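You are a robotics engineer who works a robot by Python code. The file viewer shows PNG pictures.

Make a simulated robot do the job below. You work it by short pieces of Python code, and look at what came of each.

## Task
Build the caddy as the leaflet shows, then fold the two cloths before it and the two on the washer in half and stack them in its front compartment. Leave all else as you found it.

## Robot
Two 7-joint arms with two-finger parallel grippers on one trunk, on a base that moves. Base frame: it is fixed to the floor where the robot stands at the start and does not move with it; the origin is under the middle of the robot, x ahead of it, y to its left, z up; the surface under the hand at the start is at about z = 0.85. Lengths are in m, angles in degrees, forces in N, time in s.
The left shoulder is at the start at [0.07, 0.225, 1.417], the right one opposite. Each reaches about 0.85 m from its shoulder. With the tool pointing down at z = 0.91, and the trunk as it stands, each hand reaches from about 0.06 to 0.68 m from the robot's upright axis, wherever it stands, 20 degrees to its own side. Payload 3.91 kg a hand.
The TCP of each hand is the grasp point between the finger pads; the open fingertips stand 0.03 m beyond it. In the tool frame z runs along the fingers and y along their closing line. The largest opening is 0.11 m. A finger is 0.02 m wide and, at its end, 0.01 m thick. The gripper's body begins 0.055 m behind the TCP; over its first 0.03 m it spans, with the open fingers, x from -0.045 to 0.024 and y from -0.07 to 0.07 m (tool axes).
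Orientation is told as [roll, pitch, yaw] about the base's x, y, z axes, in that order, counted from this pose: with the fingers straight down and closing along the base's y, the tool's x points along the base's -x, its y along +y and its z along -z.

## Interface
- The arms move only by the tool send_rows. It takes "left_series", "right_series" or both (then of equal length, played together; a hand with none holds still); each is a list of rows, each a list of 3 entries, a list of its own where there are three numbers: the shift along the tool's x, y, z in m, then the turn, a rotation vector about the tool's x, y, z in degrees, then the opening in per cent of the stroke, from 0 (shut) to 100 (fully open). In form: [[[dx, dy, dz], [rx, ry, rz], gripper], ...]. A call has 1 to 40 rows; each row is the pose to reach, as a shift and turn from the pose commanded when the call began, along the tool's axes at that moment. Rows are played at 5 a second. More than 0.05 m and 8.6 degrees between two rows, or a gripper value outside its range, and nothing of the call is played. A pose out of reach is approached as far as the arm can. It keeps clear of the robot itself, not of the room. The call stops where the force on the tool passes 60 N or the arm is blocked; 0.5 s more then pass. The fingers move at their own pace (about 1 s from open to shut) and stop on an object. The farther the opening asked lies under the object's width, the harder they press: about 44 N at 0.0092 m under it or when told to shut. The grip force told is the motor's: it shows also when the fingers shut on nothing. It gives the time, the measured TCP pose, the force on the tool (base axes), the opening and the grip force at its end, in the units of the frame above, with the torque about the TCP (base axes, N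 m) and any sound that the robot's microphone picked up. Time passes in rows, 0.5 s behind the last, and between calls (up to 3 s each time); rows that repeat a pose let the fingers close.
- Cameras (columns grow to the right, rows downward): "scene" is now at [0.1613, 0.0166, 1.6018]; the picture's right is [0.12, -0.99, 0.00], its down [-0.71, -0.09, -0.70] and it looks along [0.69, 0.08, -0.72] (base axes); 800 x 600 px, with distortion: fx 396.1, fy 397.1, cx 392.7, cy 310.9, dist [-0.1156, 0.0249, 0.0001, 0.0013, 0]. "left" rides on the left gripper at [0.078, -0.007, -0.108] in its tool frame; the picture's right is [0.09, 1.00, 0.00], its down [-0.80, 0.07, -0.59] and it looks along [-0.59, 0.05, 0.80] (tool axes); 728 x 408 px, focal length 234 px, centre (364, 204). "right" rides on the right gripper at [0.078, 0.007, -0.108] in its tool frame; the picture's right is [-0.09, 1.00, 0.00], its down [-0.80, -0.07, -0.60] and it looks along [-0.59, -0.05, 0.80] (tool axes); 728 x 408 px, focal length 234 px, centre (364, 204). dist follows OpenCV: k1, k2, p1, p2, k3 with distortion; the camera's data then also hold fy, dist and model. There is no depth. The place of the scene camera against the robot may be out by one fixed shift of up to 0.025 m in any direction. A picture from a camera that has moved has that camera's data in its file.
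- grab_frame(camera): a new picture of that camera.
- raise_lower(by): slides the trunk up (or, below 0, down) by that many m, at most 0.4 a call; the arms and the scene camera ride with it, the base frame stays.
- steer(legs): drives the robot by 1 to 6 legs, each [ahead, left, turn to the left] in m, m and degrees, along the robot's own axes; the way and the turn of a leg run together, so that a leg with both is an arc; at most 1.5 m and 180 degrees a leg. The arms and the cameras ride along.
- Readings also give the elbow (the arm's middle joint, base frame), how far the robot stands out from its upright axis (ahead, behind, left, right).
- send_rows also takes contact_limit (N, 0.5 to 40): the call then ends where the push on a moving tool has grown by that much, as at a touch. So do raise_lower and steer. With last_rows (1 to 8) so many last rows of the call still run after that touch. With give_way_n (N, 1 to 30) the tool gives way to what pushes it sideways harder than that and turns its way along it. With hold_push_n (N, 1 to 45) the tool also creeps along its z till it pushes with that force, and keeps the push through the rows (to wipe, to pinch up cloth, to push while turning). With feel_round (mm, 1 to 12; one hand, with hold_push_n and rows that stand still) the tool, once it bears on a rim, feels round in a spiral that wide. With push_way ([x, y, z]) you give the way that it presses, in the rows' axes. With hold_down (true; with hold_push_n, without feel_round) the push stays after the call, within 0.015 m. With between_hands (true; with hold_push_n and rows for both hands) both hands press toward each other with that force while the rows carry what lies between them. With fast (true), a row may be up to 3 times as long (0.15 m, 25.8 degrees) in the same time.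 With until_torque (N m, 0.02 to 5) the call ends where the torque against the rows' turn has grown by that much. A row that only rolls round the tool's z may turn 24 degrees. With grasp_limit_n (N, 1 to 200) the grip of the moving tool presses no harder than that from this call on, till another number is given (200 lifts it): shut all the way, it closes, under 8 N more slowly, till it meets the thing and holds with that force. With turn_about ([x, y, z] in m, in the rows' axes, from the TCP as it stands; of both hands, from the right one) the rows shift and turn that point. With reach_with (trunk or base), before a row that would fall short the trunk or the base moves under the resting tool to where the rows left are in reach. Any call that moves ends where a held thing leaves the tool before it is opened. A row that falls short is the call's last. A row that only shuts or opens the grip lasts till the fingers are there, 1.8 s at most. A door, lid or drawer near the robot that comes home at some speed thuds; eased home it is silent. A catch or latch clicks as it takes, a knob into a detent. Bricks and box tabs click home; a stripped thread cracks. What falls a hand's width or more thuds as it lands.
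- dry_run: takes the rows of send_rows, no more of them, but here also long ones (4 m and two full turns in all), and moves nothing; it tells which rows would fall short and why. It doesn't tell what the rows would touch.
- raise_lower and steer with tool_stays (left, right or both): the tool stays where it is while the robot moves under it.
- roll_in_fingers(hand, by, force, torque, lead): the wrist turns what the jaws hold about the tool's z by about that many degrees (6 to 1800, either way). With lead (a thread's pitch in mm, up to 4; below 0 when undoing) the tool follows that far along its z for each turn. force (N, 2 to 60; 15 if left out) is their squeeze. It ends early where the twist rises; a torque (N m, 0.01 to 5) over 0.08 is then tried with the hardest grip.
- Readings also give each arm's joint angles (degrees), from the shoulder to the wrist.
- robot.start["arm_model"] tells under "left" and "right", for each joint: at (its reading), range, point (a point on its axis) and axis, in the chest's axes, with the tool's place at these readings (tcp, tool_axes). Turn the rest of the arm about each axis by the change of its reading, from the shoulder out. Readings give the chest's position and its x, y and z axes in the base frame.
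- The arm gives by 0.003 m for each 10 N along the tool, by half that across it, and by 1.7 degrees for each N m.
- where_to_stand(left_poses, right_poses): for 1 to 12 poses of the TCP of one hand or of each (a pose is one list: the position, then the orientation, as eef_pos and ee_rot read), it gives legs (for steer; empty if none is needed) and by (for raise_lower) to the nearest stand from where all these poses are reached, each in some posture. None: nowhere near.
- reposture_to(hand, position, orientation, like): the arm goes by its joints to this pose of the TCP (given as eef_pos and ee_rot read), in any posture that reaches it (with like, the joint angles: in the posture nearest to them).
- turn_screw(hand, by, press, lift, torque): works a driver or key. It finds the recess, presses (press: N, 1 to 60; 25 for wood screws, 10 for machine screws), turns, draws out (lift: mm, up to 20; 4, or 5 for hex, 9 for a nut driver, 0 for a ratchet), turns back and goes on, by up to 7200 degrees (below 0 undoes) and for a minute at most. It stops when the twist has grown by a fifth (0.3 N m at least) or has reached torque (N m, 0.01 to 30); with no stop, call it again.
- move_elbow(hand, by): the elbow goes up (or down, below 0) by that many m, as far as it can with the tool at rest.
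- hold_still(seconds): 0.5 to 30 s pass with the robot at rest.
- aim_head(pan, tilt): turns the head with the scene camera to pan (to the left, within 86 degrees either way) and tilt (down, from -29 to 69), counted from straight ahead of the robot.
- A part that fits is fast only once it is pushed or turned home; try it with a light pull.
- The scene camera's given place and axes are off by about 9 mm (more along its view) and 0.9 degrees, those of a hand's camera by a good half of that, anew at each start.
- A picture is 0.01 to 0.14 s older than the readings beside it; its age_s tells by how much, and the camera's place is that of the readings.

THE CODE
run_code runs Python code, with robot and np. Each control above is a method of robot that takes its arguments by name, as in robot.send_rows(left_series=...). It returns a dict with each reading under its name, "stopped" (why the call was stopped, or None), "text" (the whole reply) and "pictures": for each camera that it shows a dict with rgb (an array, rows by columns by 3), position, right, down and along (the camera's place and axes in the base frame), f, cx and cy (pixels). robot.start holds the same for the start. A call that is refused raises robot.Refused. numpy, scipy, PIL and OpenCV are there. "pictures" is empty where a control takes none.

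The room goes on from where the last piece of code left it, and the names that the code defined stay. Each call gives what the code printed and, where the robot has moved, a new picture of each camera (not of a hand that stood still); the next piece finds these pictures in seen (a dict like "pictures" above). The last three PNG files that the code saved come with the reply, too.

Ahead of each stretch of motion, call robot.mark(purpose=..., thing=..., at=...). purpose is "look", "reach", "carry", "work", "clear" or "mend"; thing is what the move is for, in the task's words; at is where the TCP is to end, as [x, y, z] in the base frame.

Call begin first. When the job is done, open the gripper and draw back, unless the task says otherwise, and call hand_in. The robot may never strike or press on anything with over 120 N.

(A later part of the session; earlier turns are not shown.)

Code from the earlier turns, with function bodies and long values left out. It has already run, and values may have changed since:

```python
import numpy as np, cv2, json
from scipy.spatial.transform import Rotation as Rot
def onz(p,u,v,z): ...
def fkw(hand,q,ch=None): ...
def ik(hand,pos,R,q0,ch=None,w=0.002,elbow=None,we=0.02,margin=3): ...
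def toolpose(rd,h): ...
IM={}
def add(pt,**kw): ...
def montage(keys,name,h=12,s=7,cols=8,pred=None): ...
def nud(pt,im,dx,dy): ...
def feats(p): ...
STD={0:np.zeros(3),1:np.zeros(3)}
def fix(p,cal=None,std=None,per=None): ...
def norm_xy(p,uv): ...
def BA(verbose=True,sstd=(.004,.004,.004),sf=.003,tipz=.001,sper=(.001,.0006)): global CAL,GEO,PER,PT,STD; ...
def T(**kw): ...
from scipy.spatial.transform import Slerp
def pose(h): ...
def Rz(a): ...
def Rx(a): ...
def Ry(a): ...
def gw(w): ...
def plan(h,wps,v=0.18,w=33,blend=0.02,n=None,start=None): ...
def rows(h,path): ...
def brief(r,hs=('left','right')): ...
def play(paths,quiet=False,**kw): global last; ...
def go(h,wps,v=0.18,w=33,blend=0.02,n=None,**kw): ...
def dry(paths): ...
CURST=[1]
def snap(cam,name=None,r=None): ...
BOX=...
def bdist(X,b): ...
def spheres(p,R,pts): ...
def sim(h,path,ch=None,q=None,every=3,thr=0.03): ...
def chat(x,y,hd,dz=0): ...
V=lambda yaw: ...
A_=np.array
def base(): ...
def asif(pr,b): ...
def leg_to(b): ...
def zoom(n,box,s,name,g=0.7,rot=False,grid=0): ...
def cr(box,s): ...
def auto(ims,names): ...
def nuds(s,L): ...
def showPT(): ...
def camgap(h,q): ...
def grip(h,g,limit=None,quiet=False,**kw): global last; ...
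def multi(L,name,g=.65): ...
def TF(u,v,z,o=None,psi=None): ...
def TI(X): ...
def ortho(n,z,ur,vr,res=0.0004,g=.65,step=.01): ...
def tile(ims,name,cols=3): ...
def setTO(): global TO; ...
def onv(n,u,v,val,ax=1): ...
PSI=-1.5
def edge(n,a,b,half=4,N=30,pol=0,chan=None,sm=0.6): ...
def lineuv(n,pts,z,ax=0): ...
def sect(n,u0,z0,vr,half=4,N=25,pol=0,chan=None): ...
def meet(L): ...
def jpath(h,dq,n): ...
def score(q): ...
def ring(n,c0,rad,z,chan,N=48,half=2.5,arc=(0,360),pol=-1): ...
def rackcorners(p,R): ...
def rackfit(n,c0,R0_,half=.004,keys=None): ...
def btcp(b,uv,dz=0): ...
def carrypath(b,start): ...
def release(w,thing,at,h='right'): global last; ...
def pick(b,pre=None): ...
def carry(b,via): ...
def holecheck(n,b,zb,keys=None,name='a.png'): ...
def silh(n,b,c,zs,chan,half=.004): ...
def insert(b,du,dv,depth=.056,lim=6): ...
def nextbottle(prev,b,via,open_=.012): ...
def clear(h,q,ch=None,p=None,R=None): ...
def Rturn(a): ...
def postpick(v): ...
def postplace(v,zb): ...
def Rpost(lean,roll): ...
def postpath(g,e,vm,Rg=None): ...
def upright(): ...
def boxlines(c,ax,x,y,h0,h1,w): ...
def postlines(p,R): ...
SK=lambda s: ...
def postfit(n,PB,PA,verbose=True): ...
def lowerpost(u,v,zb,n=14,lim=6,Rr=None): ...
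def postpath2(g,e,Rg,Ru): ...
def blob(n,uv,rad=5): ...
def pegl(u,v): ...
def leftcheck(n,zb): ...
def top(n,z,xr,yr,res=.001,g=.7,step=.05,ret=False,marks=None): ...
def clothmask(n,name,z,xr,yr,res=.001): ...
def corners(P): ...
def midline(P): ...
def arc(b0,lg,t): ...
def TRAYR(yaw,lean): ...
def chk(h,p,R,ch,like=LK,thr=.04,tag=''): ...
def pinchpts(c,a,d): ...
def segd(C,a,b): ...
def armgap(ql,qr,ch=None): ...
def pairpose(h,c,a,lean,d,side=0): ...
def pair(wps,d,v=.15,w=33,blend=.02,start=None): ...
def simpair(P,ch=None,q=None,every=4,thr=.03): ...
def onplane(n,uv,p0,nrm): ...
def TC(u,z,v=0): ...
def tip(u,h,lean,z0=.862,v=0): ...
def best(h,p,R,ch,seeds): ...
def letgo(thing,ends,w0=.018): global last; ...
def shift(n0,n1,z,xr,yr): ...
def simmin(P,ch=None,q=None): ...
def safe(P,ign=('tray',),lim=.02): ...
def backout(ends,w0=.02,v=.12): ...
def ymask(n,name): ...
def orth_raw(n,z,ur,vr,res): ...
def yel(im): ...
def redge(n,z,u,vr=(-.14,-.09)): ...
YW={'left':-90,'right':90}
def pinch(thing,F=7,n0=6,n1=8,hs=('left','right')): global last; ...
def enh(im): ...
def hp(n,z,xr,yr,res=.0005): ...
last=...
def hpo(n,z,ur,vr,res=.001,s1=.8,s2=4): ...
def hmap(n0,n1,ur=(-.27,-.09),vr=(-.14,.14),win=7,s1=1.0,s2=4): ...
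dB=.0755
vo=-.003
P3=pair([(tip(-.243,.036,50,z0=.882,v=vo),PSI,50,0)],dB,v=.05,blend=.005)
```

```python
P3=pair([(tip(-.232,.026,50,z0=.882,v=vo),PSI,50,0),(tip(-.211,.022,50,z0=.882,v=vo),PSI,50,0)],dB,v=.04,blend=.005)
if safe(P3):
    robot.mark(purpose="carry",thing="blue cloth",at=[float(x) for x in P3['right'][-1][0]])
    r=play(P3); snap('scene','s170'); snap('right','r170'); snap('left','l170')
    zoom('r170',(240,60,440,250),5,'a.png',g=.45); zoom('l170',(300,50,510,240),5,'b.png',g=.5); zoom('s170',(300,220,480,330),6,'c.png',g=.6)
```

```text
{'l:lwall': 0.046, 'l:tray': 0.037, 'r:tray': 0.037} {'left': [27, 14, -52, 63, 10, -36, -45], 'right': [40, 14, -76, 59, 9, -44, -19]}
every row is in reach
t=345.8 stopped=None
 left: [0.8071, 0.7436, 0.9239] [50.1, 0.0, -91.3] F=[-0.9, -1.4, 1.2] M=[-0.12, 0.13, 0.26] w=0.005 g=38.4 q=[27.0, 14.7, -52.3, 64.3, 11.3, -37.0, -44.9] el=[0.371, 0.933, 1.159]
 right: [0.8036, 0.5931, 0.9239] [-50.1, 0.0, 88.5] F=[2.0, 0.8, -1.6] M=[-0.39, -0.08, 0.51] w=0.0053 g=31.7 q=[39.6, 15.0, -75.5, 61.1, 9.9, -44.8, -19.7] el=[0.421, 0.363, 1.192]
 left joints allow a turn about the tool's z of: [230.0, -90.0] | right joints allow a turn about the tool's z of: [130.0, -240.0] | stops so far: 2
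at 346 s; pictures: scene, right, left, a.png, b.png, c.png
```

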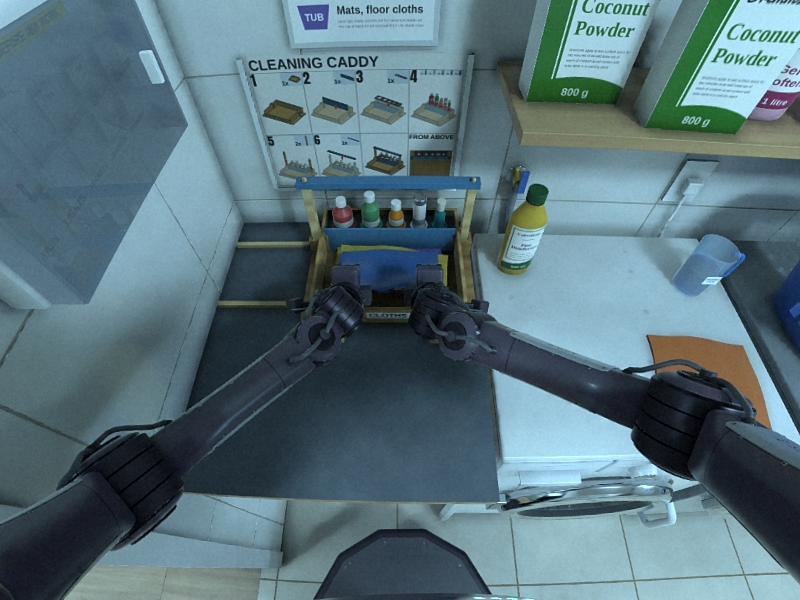

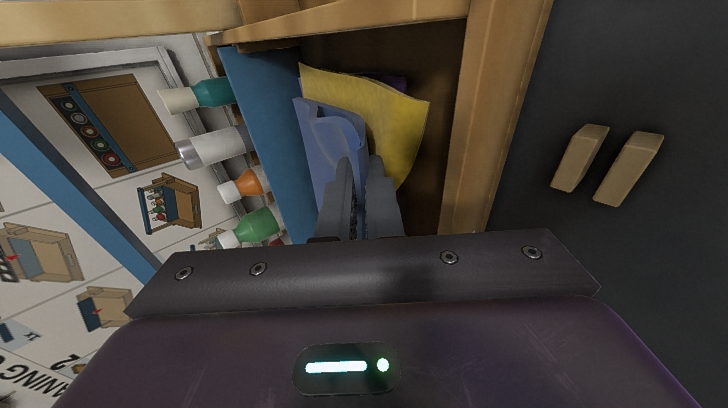

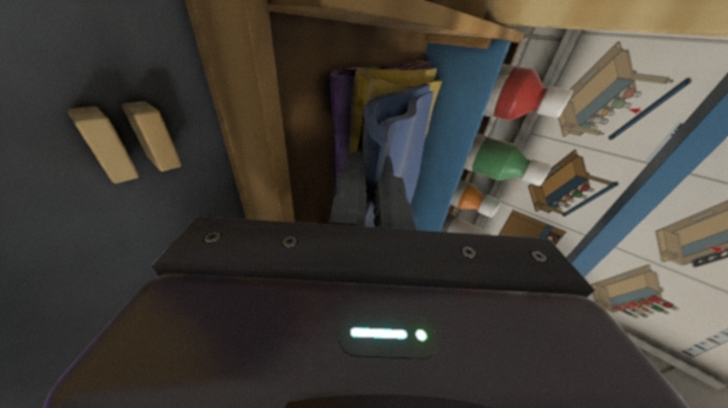

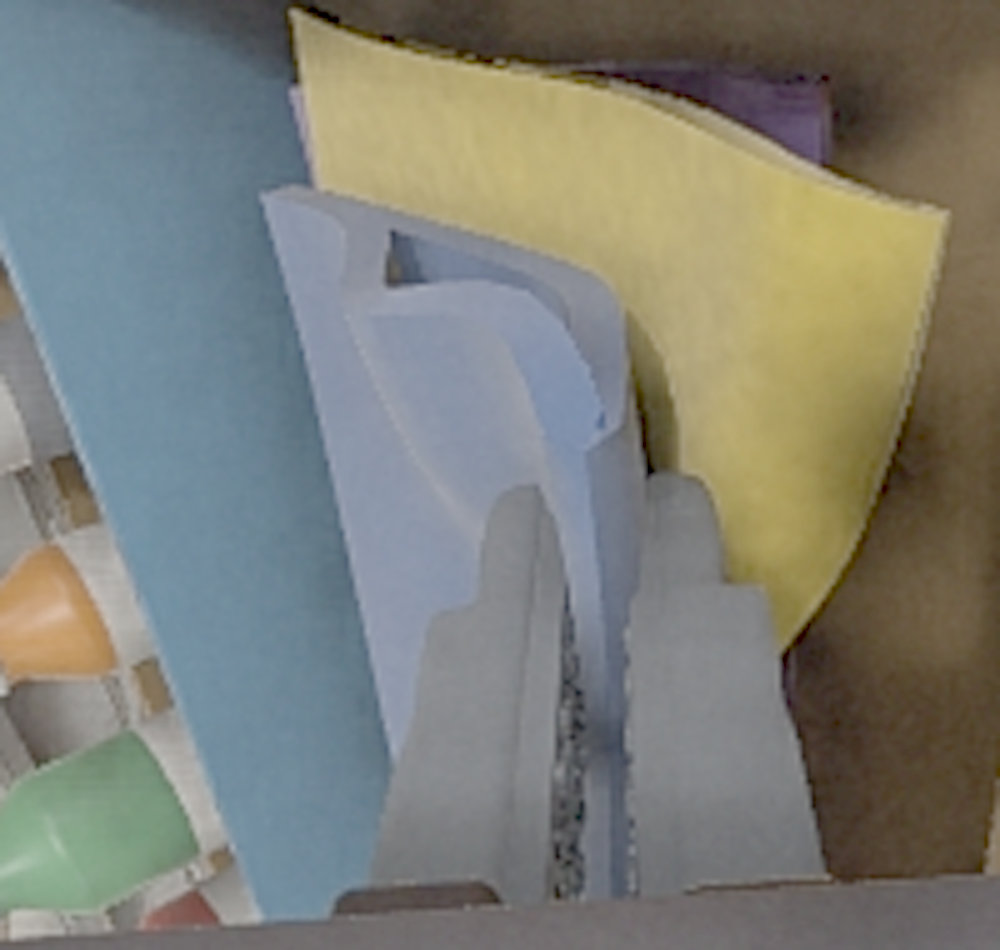

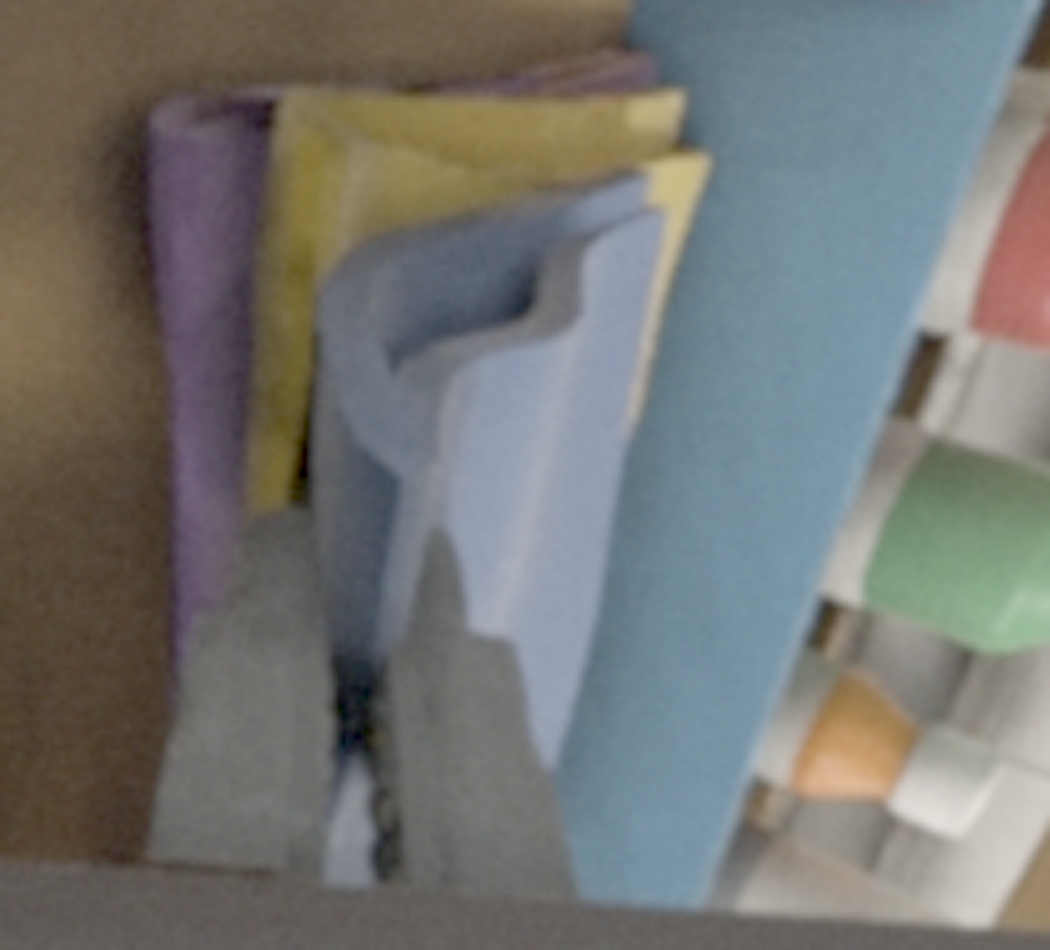

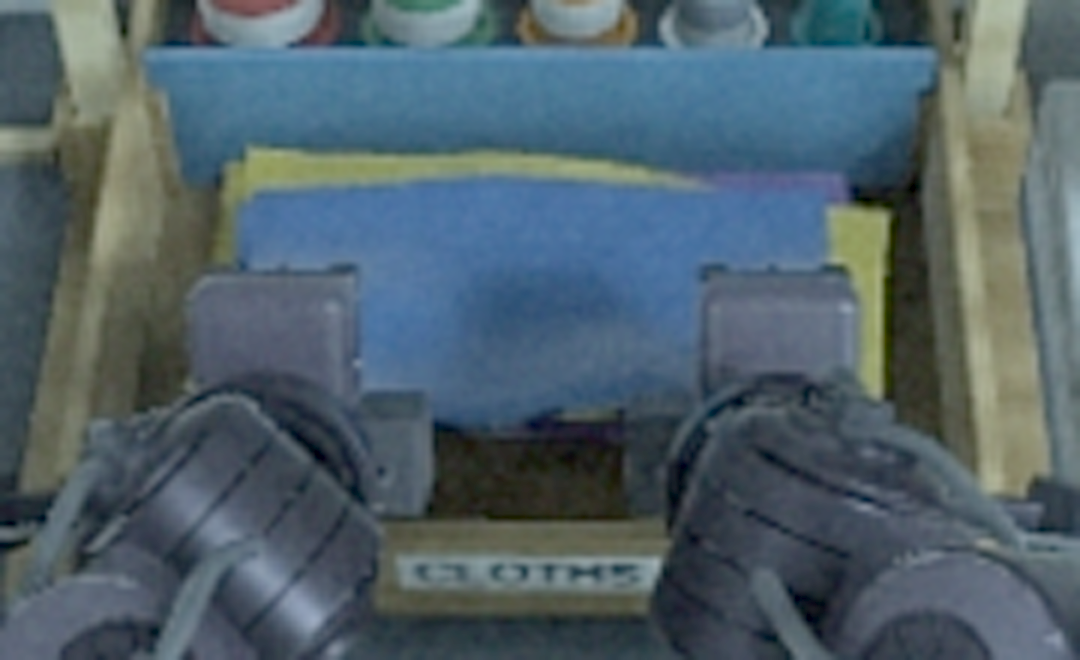

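```python
def backout(ends,w0=.02,v=.12,ax=.028,w1=.05):
    W={}
    for h in ends:
        p,R=pose(h); p1=p-R[:,2]*ax+[0,0,.001]; W[h]=[(p1,R,gw(w0)),(p1+[-.02,0,.025],R,gw(w0)),(ends[h][0],ends[h][1],gw(w1))]
    n=max(len(plan(h,W[h],v,33,.01)) for h in W)
    return {h:plan(h,W[h],v,33,.01,n=n) for h in W}
ends={'left':(A_([.70,.755,1.0]),Rz(PSI)@Ry(-36)@V(-90)),'right':(A_([.70,.575,1.0]),Rz(PSI)@Ry(-36)@V(90))}
if safe(backout(ends,.026,.09,.05,.07)):
    letgo('blue cloth',ends,.026)
    r=play(backout(ends,.026,.09,.05,.07))
    snap('scene','s171'); snap('right','r171'); snap('left','l171')
    print('Lpeg',shift('s149','s171',1.067,(.945,.99),(.80,.86)),'Rpeg',shift('s149','s171',1.067,(.935,.98),(.47,.53)))
    zoom('r171',(230,20,450,250),4,'a.png',g=.5); zoom('l171',(280,20,500,240),4,'b.png',g=.5); zoom('s171',(300,220,480,330),6,'c.png',g=.6)
```

```text
{'l:lwall': 0.016, 'l:tray': 0.039, 'r:tray': 0.039, 'gap': 0.05} {'left': [11, 22, -35, 99, -6, -66, -45], 'right': [23, 25, -51, 96, -12, -69, -22]}
every row is in reach
at 346 s; pictures: scene
```

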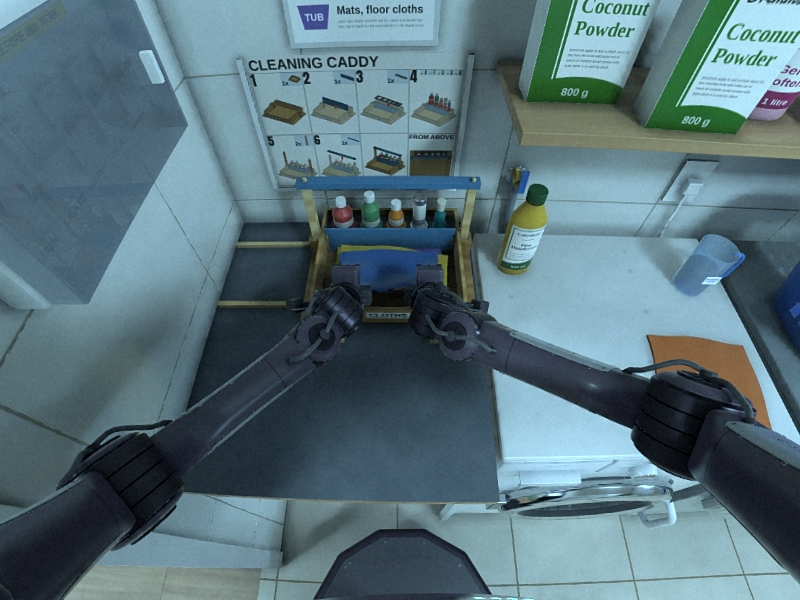

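```python
ends={'left':(A_([.722,.742,.99]),Rz(PSI)@Ry(-28)@V(-90)),'right':(A_([.718,.575,.99]),Rz(PSI)@Ry(-28)@V(90))}
if safe(backout(ends,.026,.09,.05,.07),lim=.028):
    letgo('blue cloth',ends,.026)
    r=play(backout(ends,.026,.09,.05,.07))
    snap('scene','s171'); snap('right','r171'); snap('left','l171')
    print('Lpeg',shift('s149','s171',1.067,(.945,.99),(.80,.86)),'Rpeg',shift('s149','s171',1.067,(.935,.98),(.47,.53)))
    zoom('r171',(200,20,420,250),4,'a.png',g=.5); zoom('l171',(300,20,520,240),4,'b.png',g=.5); zoom('s171',(300,220,480,330),6,'c.png',g=.6)
```

```text
{'l:lwall': 0.022, 'l:tray': 0.039, 'r:tray': 0.039, 'gap': 0.05} {'left': [15, 11, -28, 90, -14, -72, -49], 'right': [22, 15, -38, 88, -25, -73, -25]}
every row is in reach
at 346 s; pictures: scene
```

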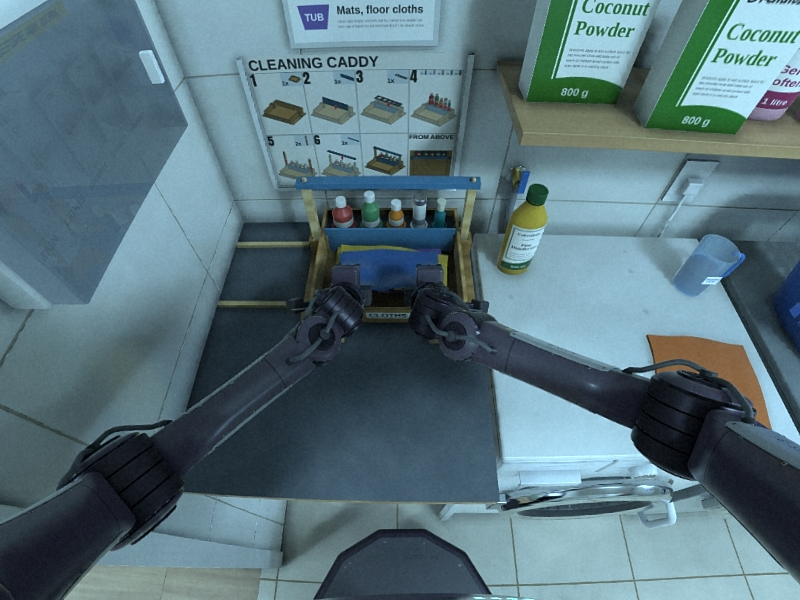

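```python
def backout(ends,w0=.02,v=.12,ax=.028,w1=.05):
    W={}
    for h in ends:
        p,R=pose(h); p1=p-R[:,2]*ax+[0,0,.002]; e=ends[h]; Rm=Slerp([0,1],Rot.from_matrix(np.array([R,e[1]])))([.45]).as_matrix()[0]
        W[h]=[(p1,R,gw(w0)),(p1+(e[0]-p1)*[.35,.35,.7],Rm,gw(w0)),(e[0],e[1],gw(w1))]
    n=max(len(plan(h,W[h],v,33,.01)) for h in W)
    return {h:plan(h,W[h],v,33,.01,n=n) for h in W}
ends={'left':(A_([.722,.742,.995]),Rz(PSI)@Ry(-28)@V(-90)),'right':(A_([.718,.575,.995]),Rz(PSI)@Ry(-28)@V(90))}
if safe(backout(ends,.026,.09,.048,.07),lim=.028):
    letgo('blue cloth',ends,.026)
    r=play(backout(ends,.026,.09,.048,.07))
    snap('scene','s171'); snap('right','r171'); snap('left','l171')
    print('Lpeg',shift('s149','s171',1.067,(.945,.99),(.80,.86)),'Rpeg',shift('s149','s171',1.067,(.935,.98),(.47,.53)))
    zoom('r171',(200,20,420,250),4,'a.png',g=.5); zoom('l171',(300,20,520,240),4,'b.png',g=.5); zoom('s171',(300,220,480,330),6,'c.png',g=.6)
```

```text
{'l:lwall': 0.036, 'l:tray': 0.039, 'r:tray': 0.039, 'r:cam': 0.049, 'gap': 0.05} {'left': [15, 11, -28, 90, -15, -73, -47], 'right': [22, 15, -37, 88, -27, -73, -23]}
every row is in reach
t=347.1 stopped=None
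 left: [0.8074, 0.7435, 0.9241] [50.0, -0.1, -91.3] F=[-0.7, -1.0, 1.3] M=[-0.11, 0.0, 0.29] w=0.0261 g=0.1 q=[27.0, 14.7, -52.3, 64.3, 11.2, -37.1, -44.9] el=[0.371, 0.933, 1.159]
 right: [0.8039, 0.5923, 0.9235] [-50.0, 0.0, 88.5] F=[1.3, 0.8, -1.8] M=[-0.43, -0.22, 0.45] w=0.0264 g=0.0 q=[39.6, 15.1, -75.4, 61.1, 9.7, -44.8, -19.7] el=[0.421, 0.363, 1.192]
 left joints allow a turn about the tool's z of: [230.0, -90.0] | right joints allow a turn about the tool's z of: [130.0, -240.0] | stops so far: 2
t=349.6 stopped=None
 left: [0.7221, 0.7424, 0.9948] [28.2, -0.2, -91.4] F=[0.9, -0.3, 1.0] M=[-0.05, 0.19, 0.07] w=0.07 g=0.0 q=[15.3, 12.4, -28.5, 91.1, -17.6, -72.4, -44.0] el=[0.321, 0.927, 1.136]
 right: [0.7176, 0.5747, 0.9942] [-28.4, 0.0, 88.7] F=[1.2, 0.4, 1.1] M=[-0.25, 0.2, 0.27] w=0.0696 g=0.1 q=[22.6, 16.9, -38.3, 89.3, -30.0, -72.2, -19.4] el=[0.356, 0.347, 1.154]
 left joints allow a turn about the tool's z of: [250.0, -120.0] | right joints allow a turn about the tool's z of: [170.0, -260.0] | stops so far: 2
Lpeg (np.float64(0.0), np.float64(-0.001), 0.96) Rpeg (np.float64(-0.001), np.float64(-0.0005), 0.96)
at 350 s; pictures: scene, right, left, a.png, b.png, c.png
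```

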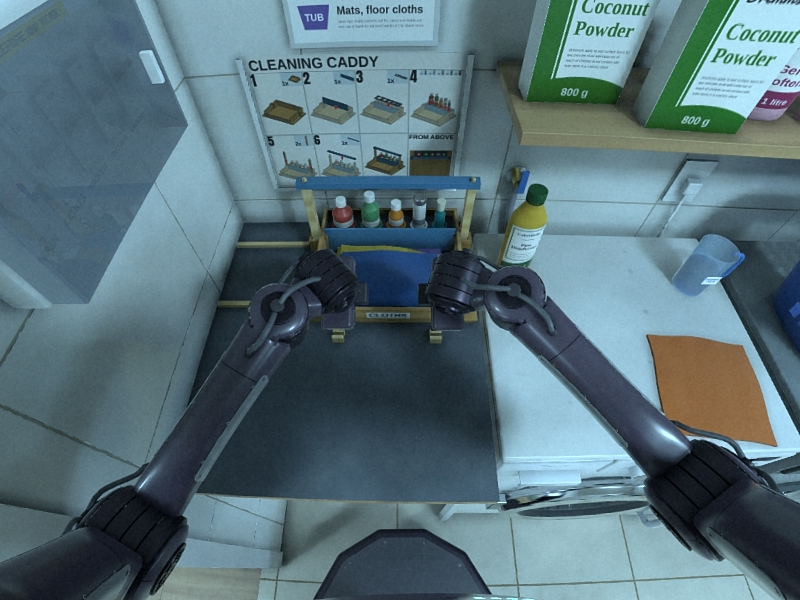

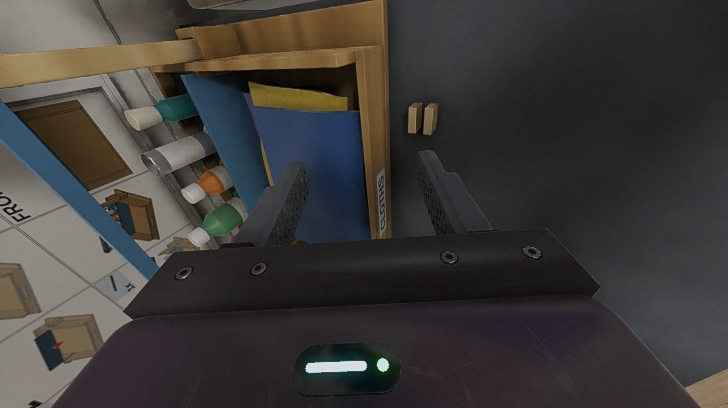

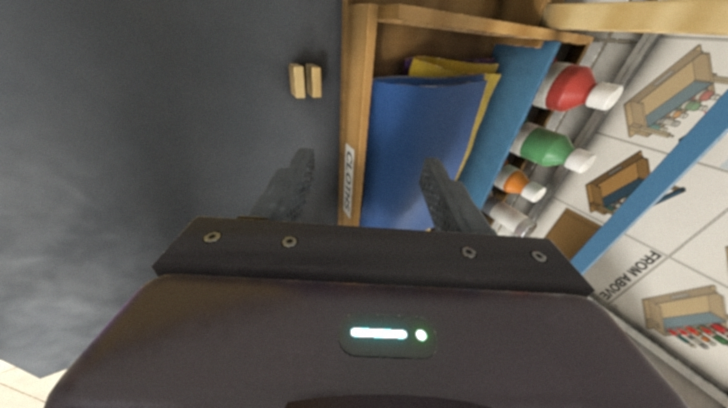

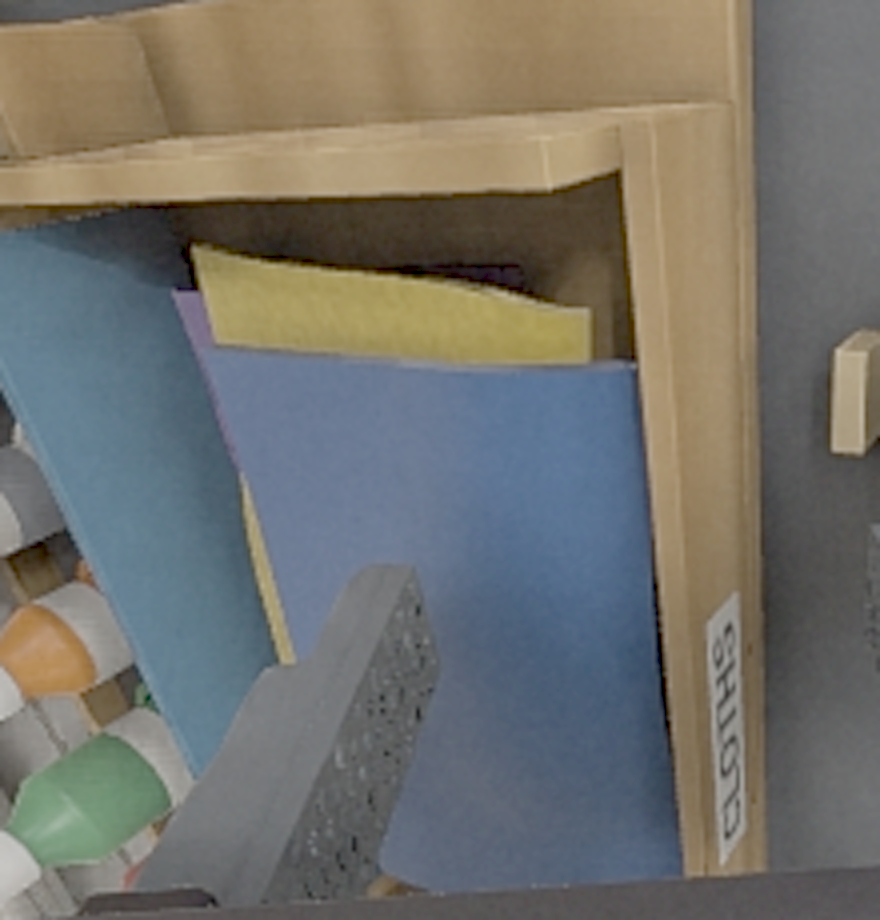

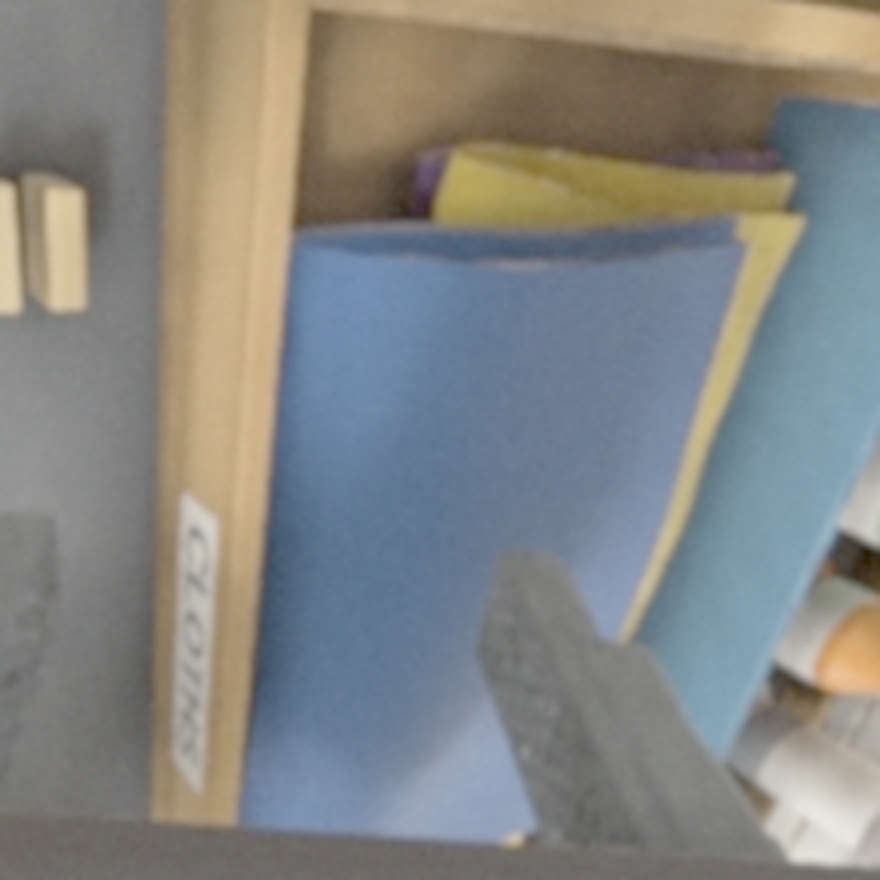

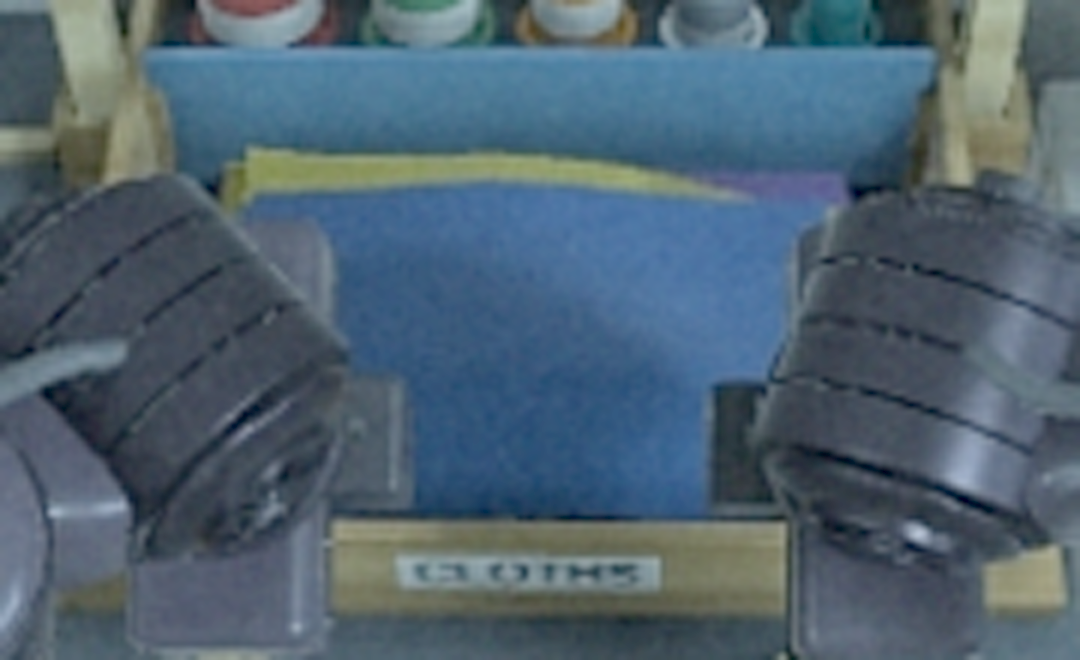

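```python
SO=(.09,.08,0); b0=base(); lg=leg_to(SO); mn=9
for t in np.linspace(0,1,10):
    ch=chat(*arc(b0,lg,t)); mn=min([mn]+[min(clear(h,A_(last[h+'_joint angles']),ch).values()) for h in YW])
print('min clearance',mn)
if mn>.025:
    robot.mark(purpose="reach",thing="orange cloth",at=[0.588,-0.047,0.884])
    last=robot.steer(legs=[lg]); brief(last); print(base())
    CURST[0]=9; STD[9]=np.zeros(3); snap('scene','s172'); snap('right','r172'); snap('left','l172')
    tile([top(n,.854,(.44,.77),(-.13,.19),.0007) for n in ('s172','r172','l172','s171')],'a.png',2)
```

```text
min clearance 0.050061586833531145
t=353.8 stopped=None
 left: [0.6533, 0.1772, 0.9951] [28.1, 0.1, -91.1] F=[0.0, -0.6, -0.2] M=[0.01, 0.0, 0.1] w=0.07 g=0.1 q=[15.5, 12.5, -28.9, 91.1, -17.4, -72.7, -43.9] el=[0.252, 0.361, 1.136]
 right: [0.6501, 0.0101, 0.9947] [-28.5, -0.1, 89.0] F=[2.5, -0.1, -0.9] M=[-0.21, 0.23, 0.37] w=0.0696 g=0.1 q=[22.7, 16.9, -38.3, 89.4, -30.0, -72.3, -19.4] el=[0.289, -0.219, 1.154]
 stops so far: 2
[0.0907 0.0783 0.5   ]
at 354 s; pictures: scene, right, left, a.png
```

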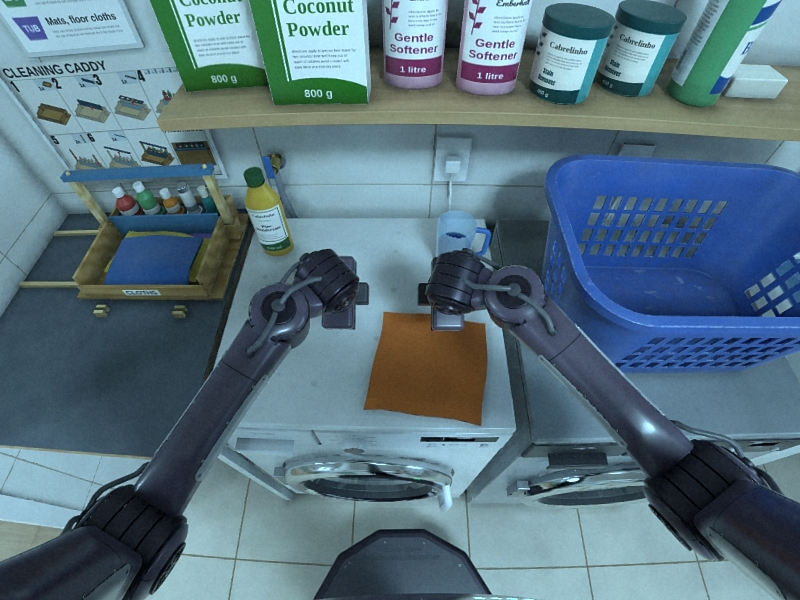

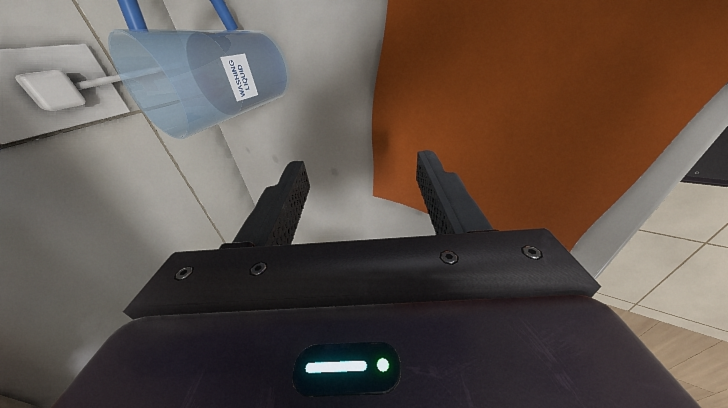

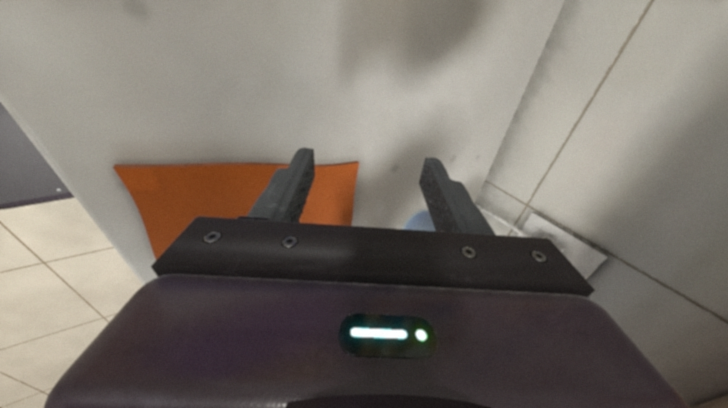

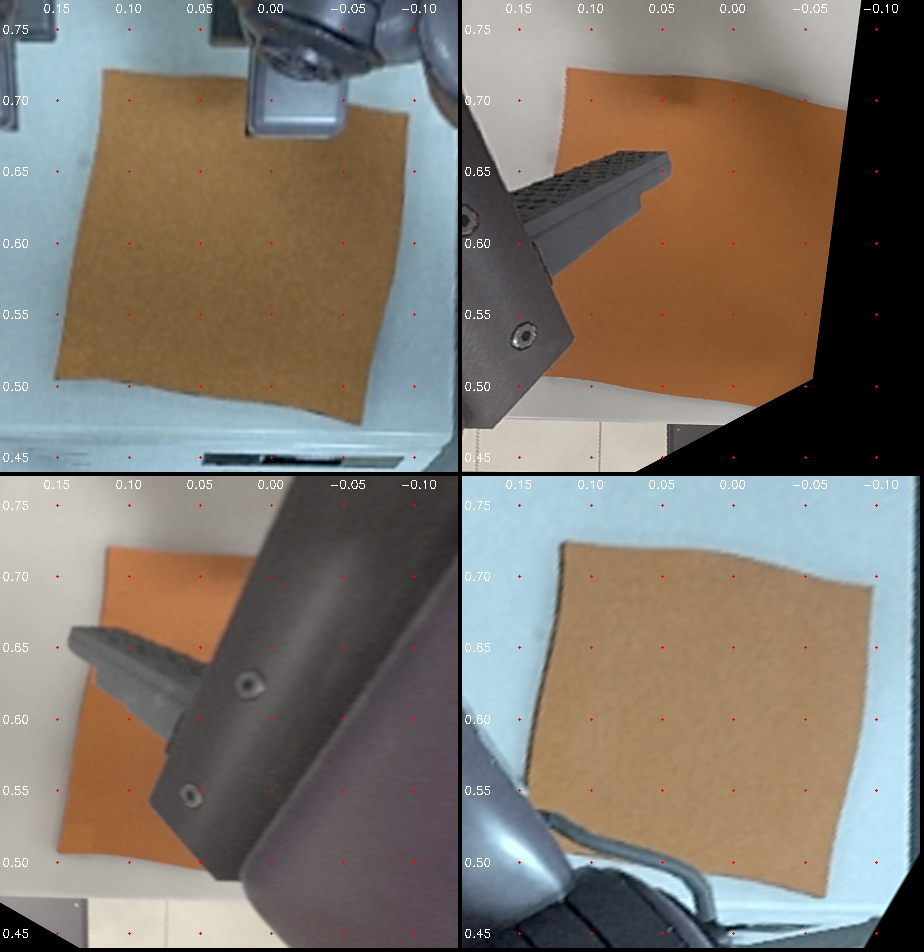

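```python
CO=A_([.599,.0228]); aO=-8.5; dO=.076
pl,Rl=pairpose('left',[CO[0],CO[1],.889],aO,0,dO); pr,Rr_=pairpose('right',[CO[0],CO[1],.889],aO,0,dO)
W={'left':[(pl+[0.003,0.004,.035],Ry(-3)@Rl,gw(.072)),(pl,Rl,None)],'right':[(pr+[0.003,0,.035],Ry(-3)@Rr_,gw(.072)),(pr,Rr_,None)]}
n=max(len(plan(h,W[h],.12,33,.012)) for h in W); P5={h:plan(h,W[h],.12,33,.012,n=n) for h in W}
if safe(P5,lim=.015):
    r=play(P5); snap('scene','s173'); snap('right','r173'); snap('left','l173')
    if not r['stopped']:
        pinch('orange cloth',F=9,n0=7,n1=9); snap('scene','s174'); snap('right','r174'); snap('left','l174')
```

```text
{'l:cam': 0.049, 'r:cam': 0.033} {'left': [25, -7, -23, 55, -23, -80, -52], 'right': [16, 2, -10, 70, -44, -83, -28]}
every row is in reach
t=356.8 stopped=None
 left: [0.6099, 0.0994, 0.8889] [0.0, 0.0, -98.4] F=[-0.2, 0.3, -0.6] M=[-0.09, 0.01, 0.07] w=0.0729 g=0.1 q=[24.6, -6.8, -23.5, 56.5, -24.3, -80.7, -50.9] el=[0.298, 0.262, 1.154]
 right: [0.5881, -0.0512, 0.8885] [0.1, -0.1, 81.5] F=[0.8, -0.6, 1.1] M=[0.2, 0.07, 0.24] w=0.0726 g=0.1 q=[15.7, 2.4, -9.6, 70.2, -46.1, -83.0, -26.4] el=[0.262, -0.154, 1.133]
 left joints allow a turn about the tool's z of: [240.0, -20.0] | right joints allow a turn about the tool's z of: [190.0, -250.0] | stops so far: 2
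t=367.6 stopped=None
 left: [0.6118, 0.0988, 0.8841] [0.0, 0.1, -98.7] F=[-1.7, -0.4, 8.8] M=[-0.02, 0.05, 0.18] w=0.0083 g=5.4 q=[25.9, -7.0, -24.0, 53.8, -23.9, -79.2, -51.1] el=[0.304, 0.261, 1.157]
 right: [0.5887, -0.0511, 0.8841] [-0.5, 0.0, 81.8] F=[-0.4, 0.9, 8.9] M=[-0.04, -0.02, 0.32] w=0.0053 g=28.9 q=[16.2, 3.4, -11.3, 69.0, -45.1, -81.3, -26.3] el=[0.265, -0.158, 1.134]
 left joints allow a turn about the tool's z of: [240.0, -20.0] | right joints allow a turn about the tool's z of: [180.0, -250.0] | stops so far: 2
at 368 s; pictures: scene, right, left
```

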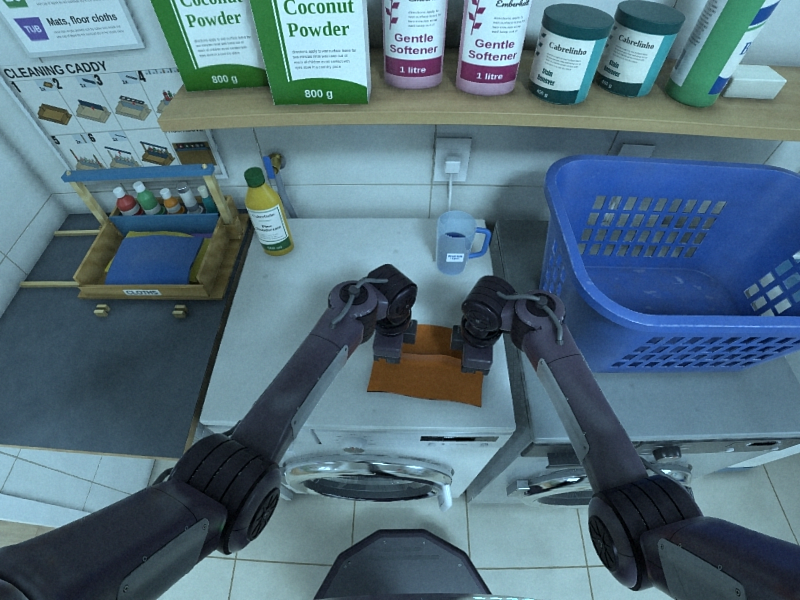

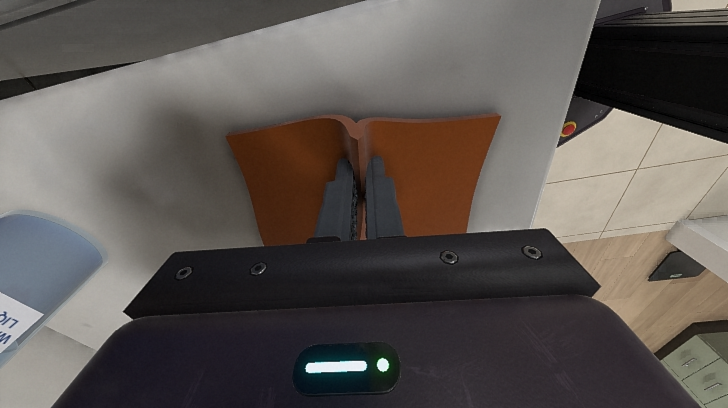

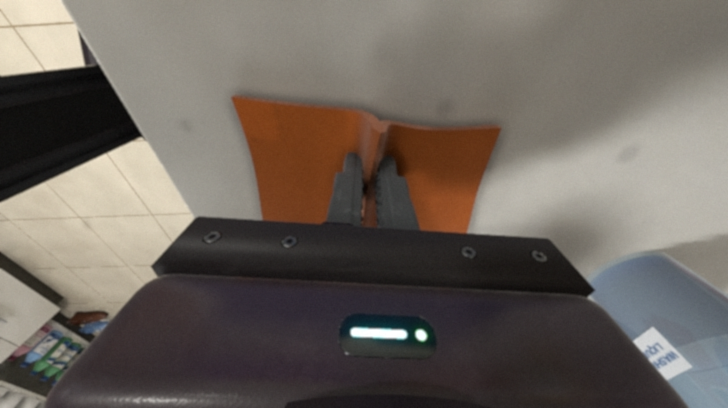

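```python
BOX['basket']=([.50,-.8,.85],[1.05,-.17,1.12])
for n,uvs in (('r174',[(226,136),(500,117)]),('l174',[(501,128),(232,97)])):
    h='right' if n[0]=='r' else 'left'; X=[onz(fix(IM[n]),*uv,.854) for uv in uvs]; p=pose(h)[0]; print(n,[(Rz(-aO)@(x-p))[:2].round(4) for x in X])
co=(pose('left')[0]+pose('right')[0])/2; dd=pose('left')[0]-pose('right')[0]; dO=np.linalg.norm(dd[:2])/2-.0003; aO=np.degrees(np.arctan2(-dd[0],dd[1])); print(co,dO,aO)
Pl=pair([(co+[0,0,.06],aO,5,0),([.615,.06,1.0],-4,22,0),([.625,.09,1.025],-1,36,0)],dO,v=.12)
ok=safe(Pl); m,Q2=simmin(Pl); SP=(.157,.64,0); ch0=chat(*SP)
for h in Q2:
    p,R,pts=fkw(h,Q2[h],ch0); c=clear(h,Q2[h],ch0); print('at caddy stand',h,p.round(3),pts[3].round(2),{k:round(v,3) for k,v in c.items() if v<.06})
if ok:
    robot.mark(purpose="work",thing="orange cloth",at=[float(x) for x in Pl['right'][-1][0]])
    r=play(Pl); snap('scene','s175'); snap('right','r175'); snap('left','l175')
    zoom('r175',(300,50,480,250),4,'a.png',g=.5); zoom('l175',(260,40,440,240),4,'b.png',g=.6)
```

```text
r174 [array([ 0.0768, -0.0279]), array([-0.0782, -0.0266])]
l174 [array([0.0756, 0.0291]), array([-0.0776,  0.0341])]
[0.6002 0.0238 0.8841] 0.07553472159901427 -8.760522826571783
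{'l:cam': 0.046, 'r:basket': 0.002, 'r:cam': 0.031} {'left': [15, 22, -39, 101, -10, -71, -38], 'right': [25, 25, -49, 100, -24, -73, -12]}
every row is in reach
{'l:cam': 0.046, 'r:basket': 0.002, 'r:cam': 0.031} {'left': [15, 22, -39, 101, -10, -71, -38], 'right': [25, 25, -49, 100, -24, -73, -12]}
at caddy stand left [0.695 0.721 1.027] [0.32 0.96 1.15] {'lwall': 0.036, 'cam': 0.055}
at caddy stand right [0.691 0.57  1.027] [0.36 0.3  1.17] {'cam': 0.049}
at 368 s; pictures: scene
```

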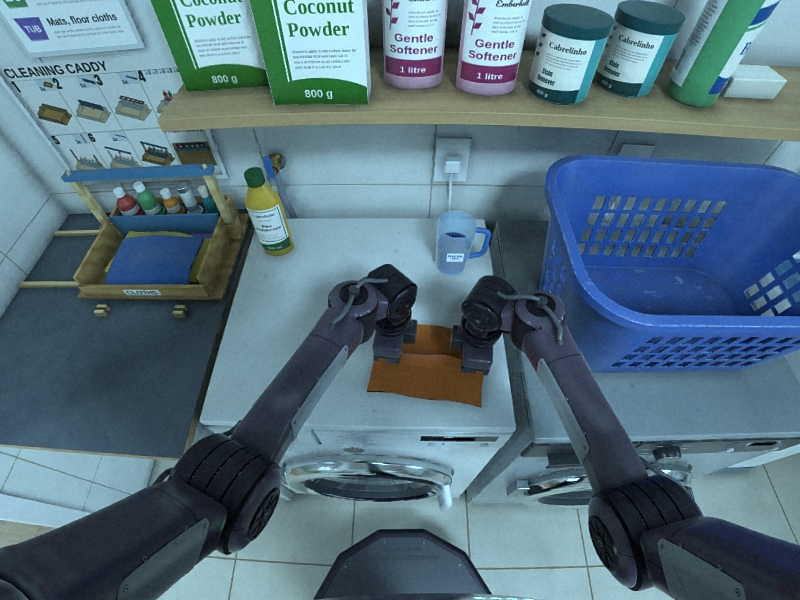

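```python
zoom('s172',(520,140,700,390),4,'a.png',g=.6); zoom('s159',(640,150,800,390),4,'b.png',g=.6)
for z in (1.0,1.05,1.1):
    print(z,[onz(fix(IM['s172']),*uv,z).round(3)[:2].tolist() for uv in ((545,185),(560,240),(580,296),(640,325))],[onz(fix(IM['s159']),*uv,z).round(3)[:2].tolist() for uv in ((682,185),(705,235),(730,275),(790,318))])
```

```text
1.0 [[0.959, -0.243], [0.791, -0.234], [0.655, -0.238], [0.593, -0.33]] [[0.987, -0.316], [0.826, -0.295], [0.72, -0.298], [0.619, -0.371]]
1.05 [[0.896, -0.213], [0.743, -0.206], [0.619, -0.209], [0.563, -0.293]] [[0.923, -0.257], [0.777, -0.238], [0.68, -0.24], [0.588, -0.307]]
1.1 [[0.833, -0.184], [0.695, -0.177], [0.583, -0.18], [0.533, -0.256]] [[0.859, -0.198], [0.727, -0.181], [0.64, -0.183], [0.557, -0.243]]
at 368 s; pictures: a.png, b.png
```

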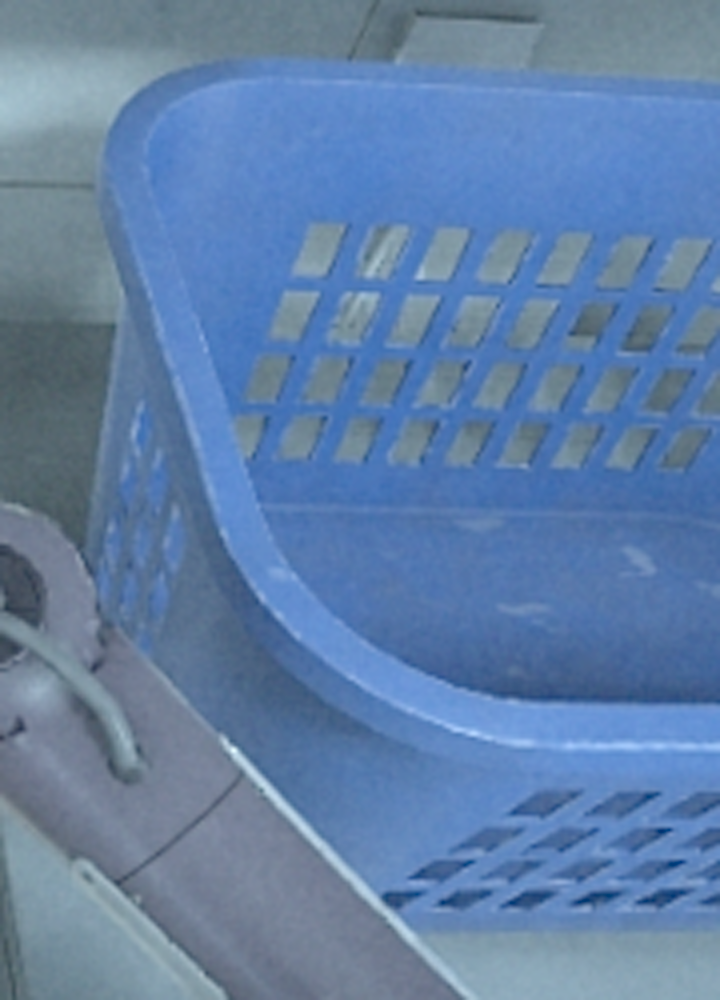

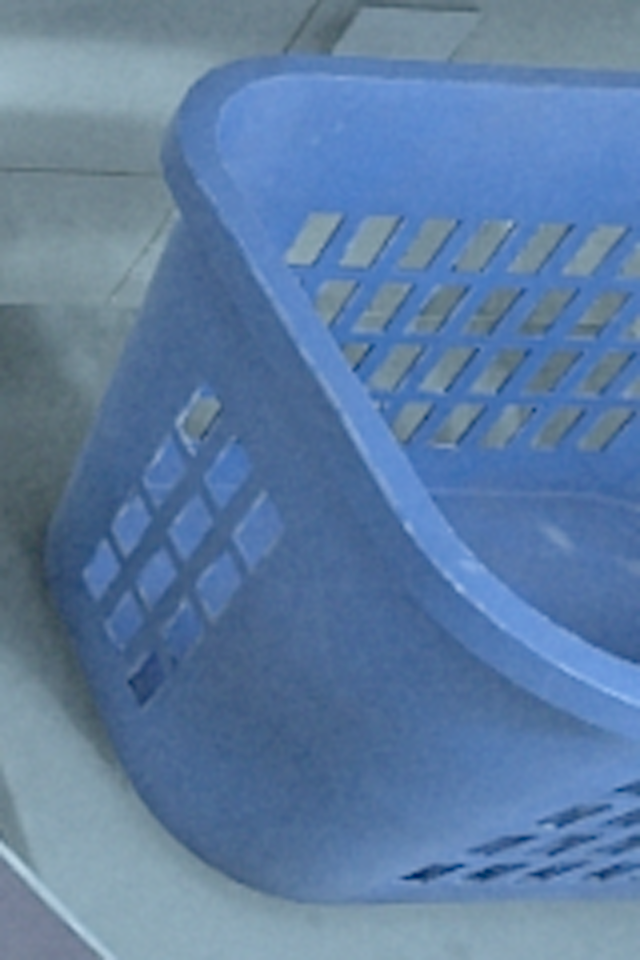

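```python
BOX['basket']=([.525,-.8,1.08],[.90,-.176,1.105]); BOX['basket2']=([.55,-.8,.85],[.88,-.195,1.08])
Pl=pair([(co+[0.002,.02,.05],aO+1,5,0),([.615,.07,1.0],-4,22,0),([.625,.09,1.025],-1,36,0)],dO,v=.12)
if safe(Pl):
    robot.mark(purpose="work",thing="orange cloth",at=[float(x) for x in Pl['right'][-1][0]])
    r=play(Pl); snap('scene','s175'); snap('right','r175'); snap('left','l175')
    zoom('r175',(300,50,480,250),4,'a.png',g=.5); zoom('l175',(260,40,440,240),4,'b.png',g=.6)
```

```text
{'l:cam': 0.047, 'r:basket': 0.013, 'r:basket2': 0.032, 'r:cam': 0.033} {'left': [15, 22, -39, 101, -10, -71, -38], 'right': [25, 25, -49, 100, -24, -73, -12]}
every row is in reach
at 368 s; pictures: scene
```

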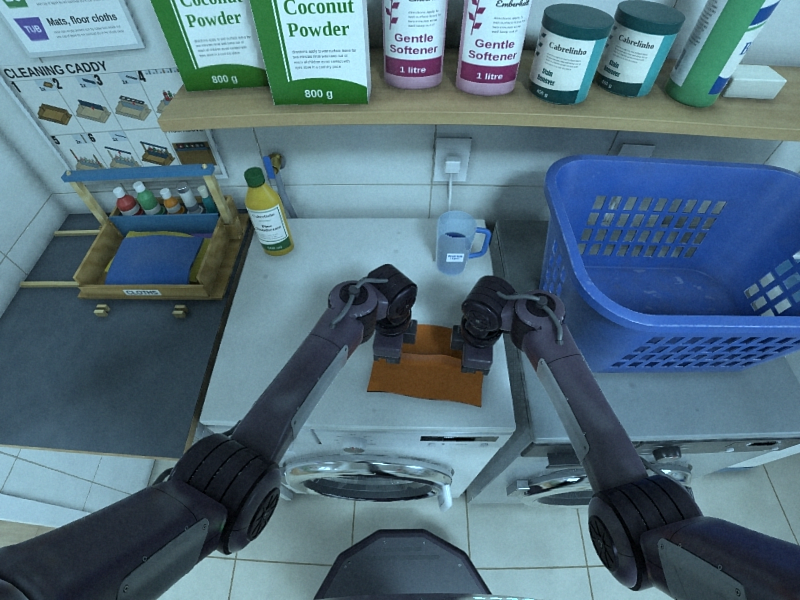

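```python
q=A_(last['right_joint angles']); cs=[clear('right',q)['basket']]
for p,R,_ in Pl['right']:
    q=ik('right',p,R,q,margin=1.5)[0]; cs.append(clear('right',q)['basket'])
print(np.round(cs,3))
if min(cs[1:])>=cs[0]-.002:
    robot.mark(purpose="work",thing="orange cloth",at=[float(x) for x in Pl['right'][-1][0]])
    r=play(Pl); snap('scene','s175'); snap('right','r175'); snap('left','l175')
    zoom('r175',(300,50,480,250),4,'a.png',g=.5); zoom('l175',(260,40,440,240),4,'b.png',g=.6)
```

```text
[0.009 0.013 0.016 0.023 0.034 0.044 0.052 0.06  0.069 0.075 0.079 0.079]
t=370.8 stopped=None
 left: [0.6246, 0.1671, 1.0198] [35.9, -0.2, -90.9] F=[0.5, -2.3, 0.1] M=[0.07, 0.22, 0.21] w=0.005 g=39.0 q=[15.4, 23.4, -41.1, 102.3, -10.5, -70.5, -35.1] el=[0.245, 0.412, 1.149]
 right: [0.6239, 0.0143, 1.0204] [-35.3, -0.1, 88.6] F=[0.7, 1.7, -1.6] M=[-0.19, 0.0, 0.33] w=0.005 g=28.4 q=[24.5, 25.9, -49.1, 100.3, -25.0, -72.6, -10.9] el=[0.29, -0.262, 1.17]
 left joints allow a turn about the tool's z of: [260.0, -130.0] | right joints allow a turn about the tool's z of: [190.0, -260.0] | stops so far: 2
at 371 s; pictures: scene, right, left, a.png, b.png
```

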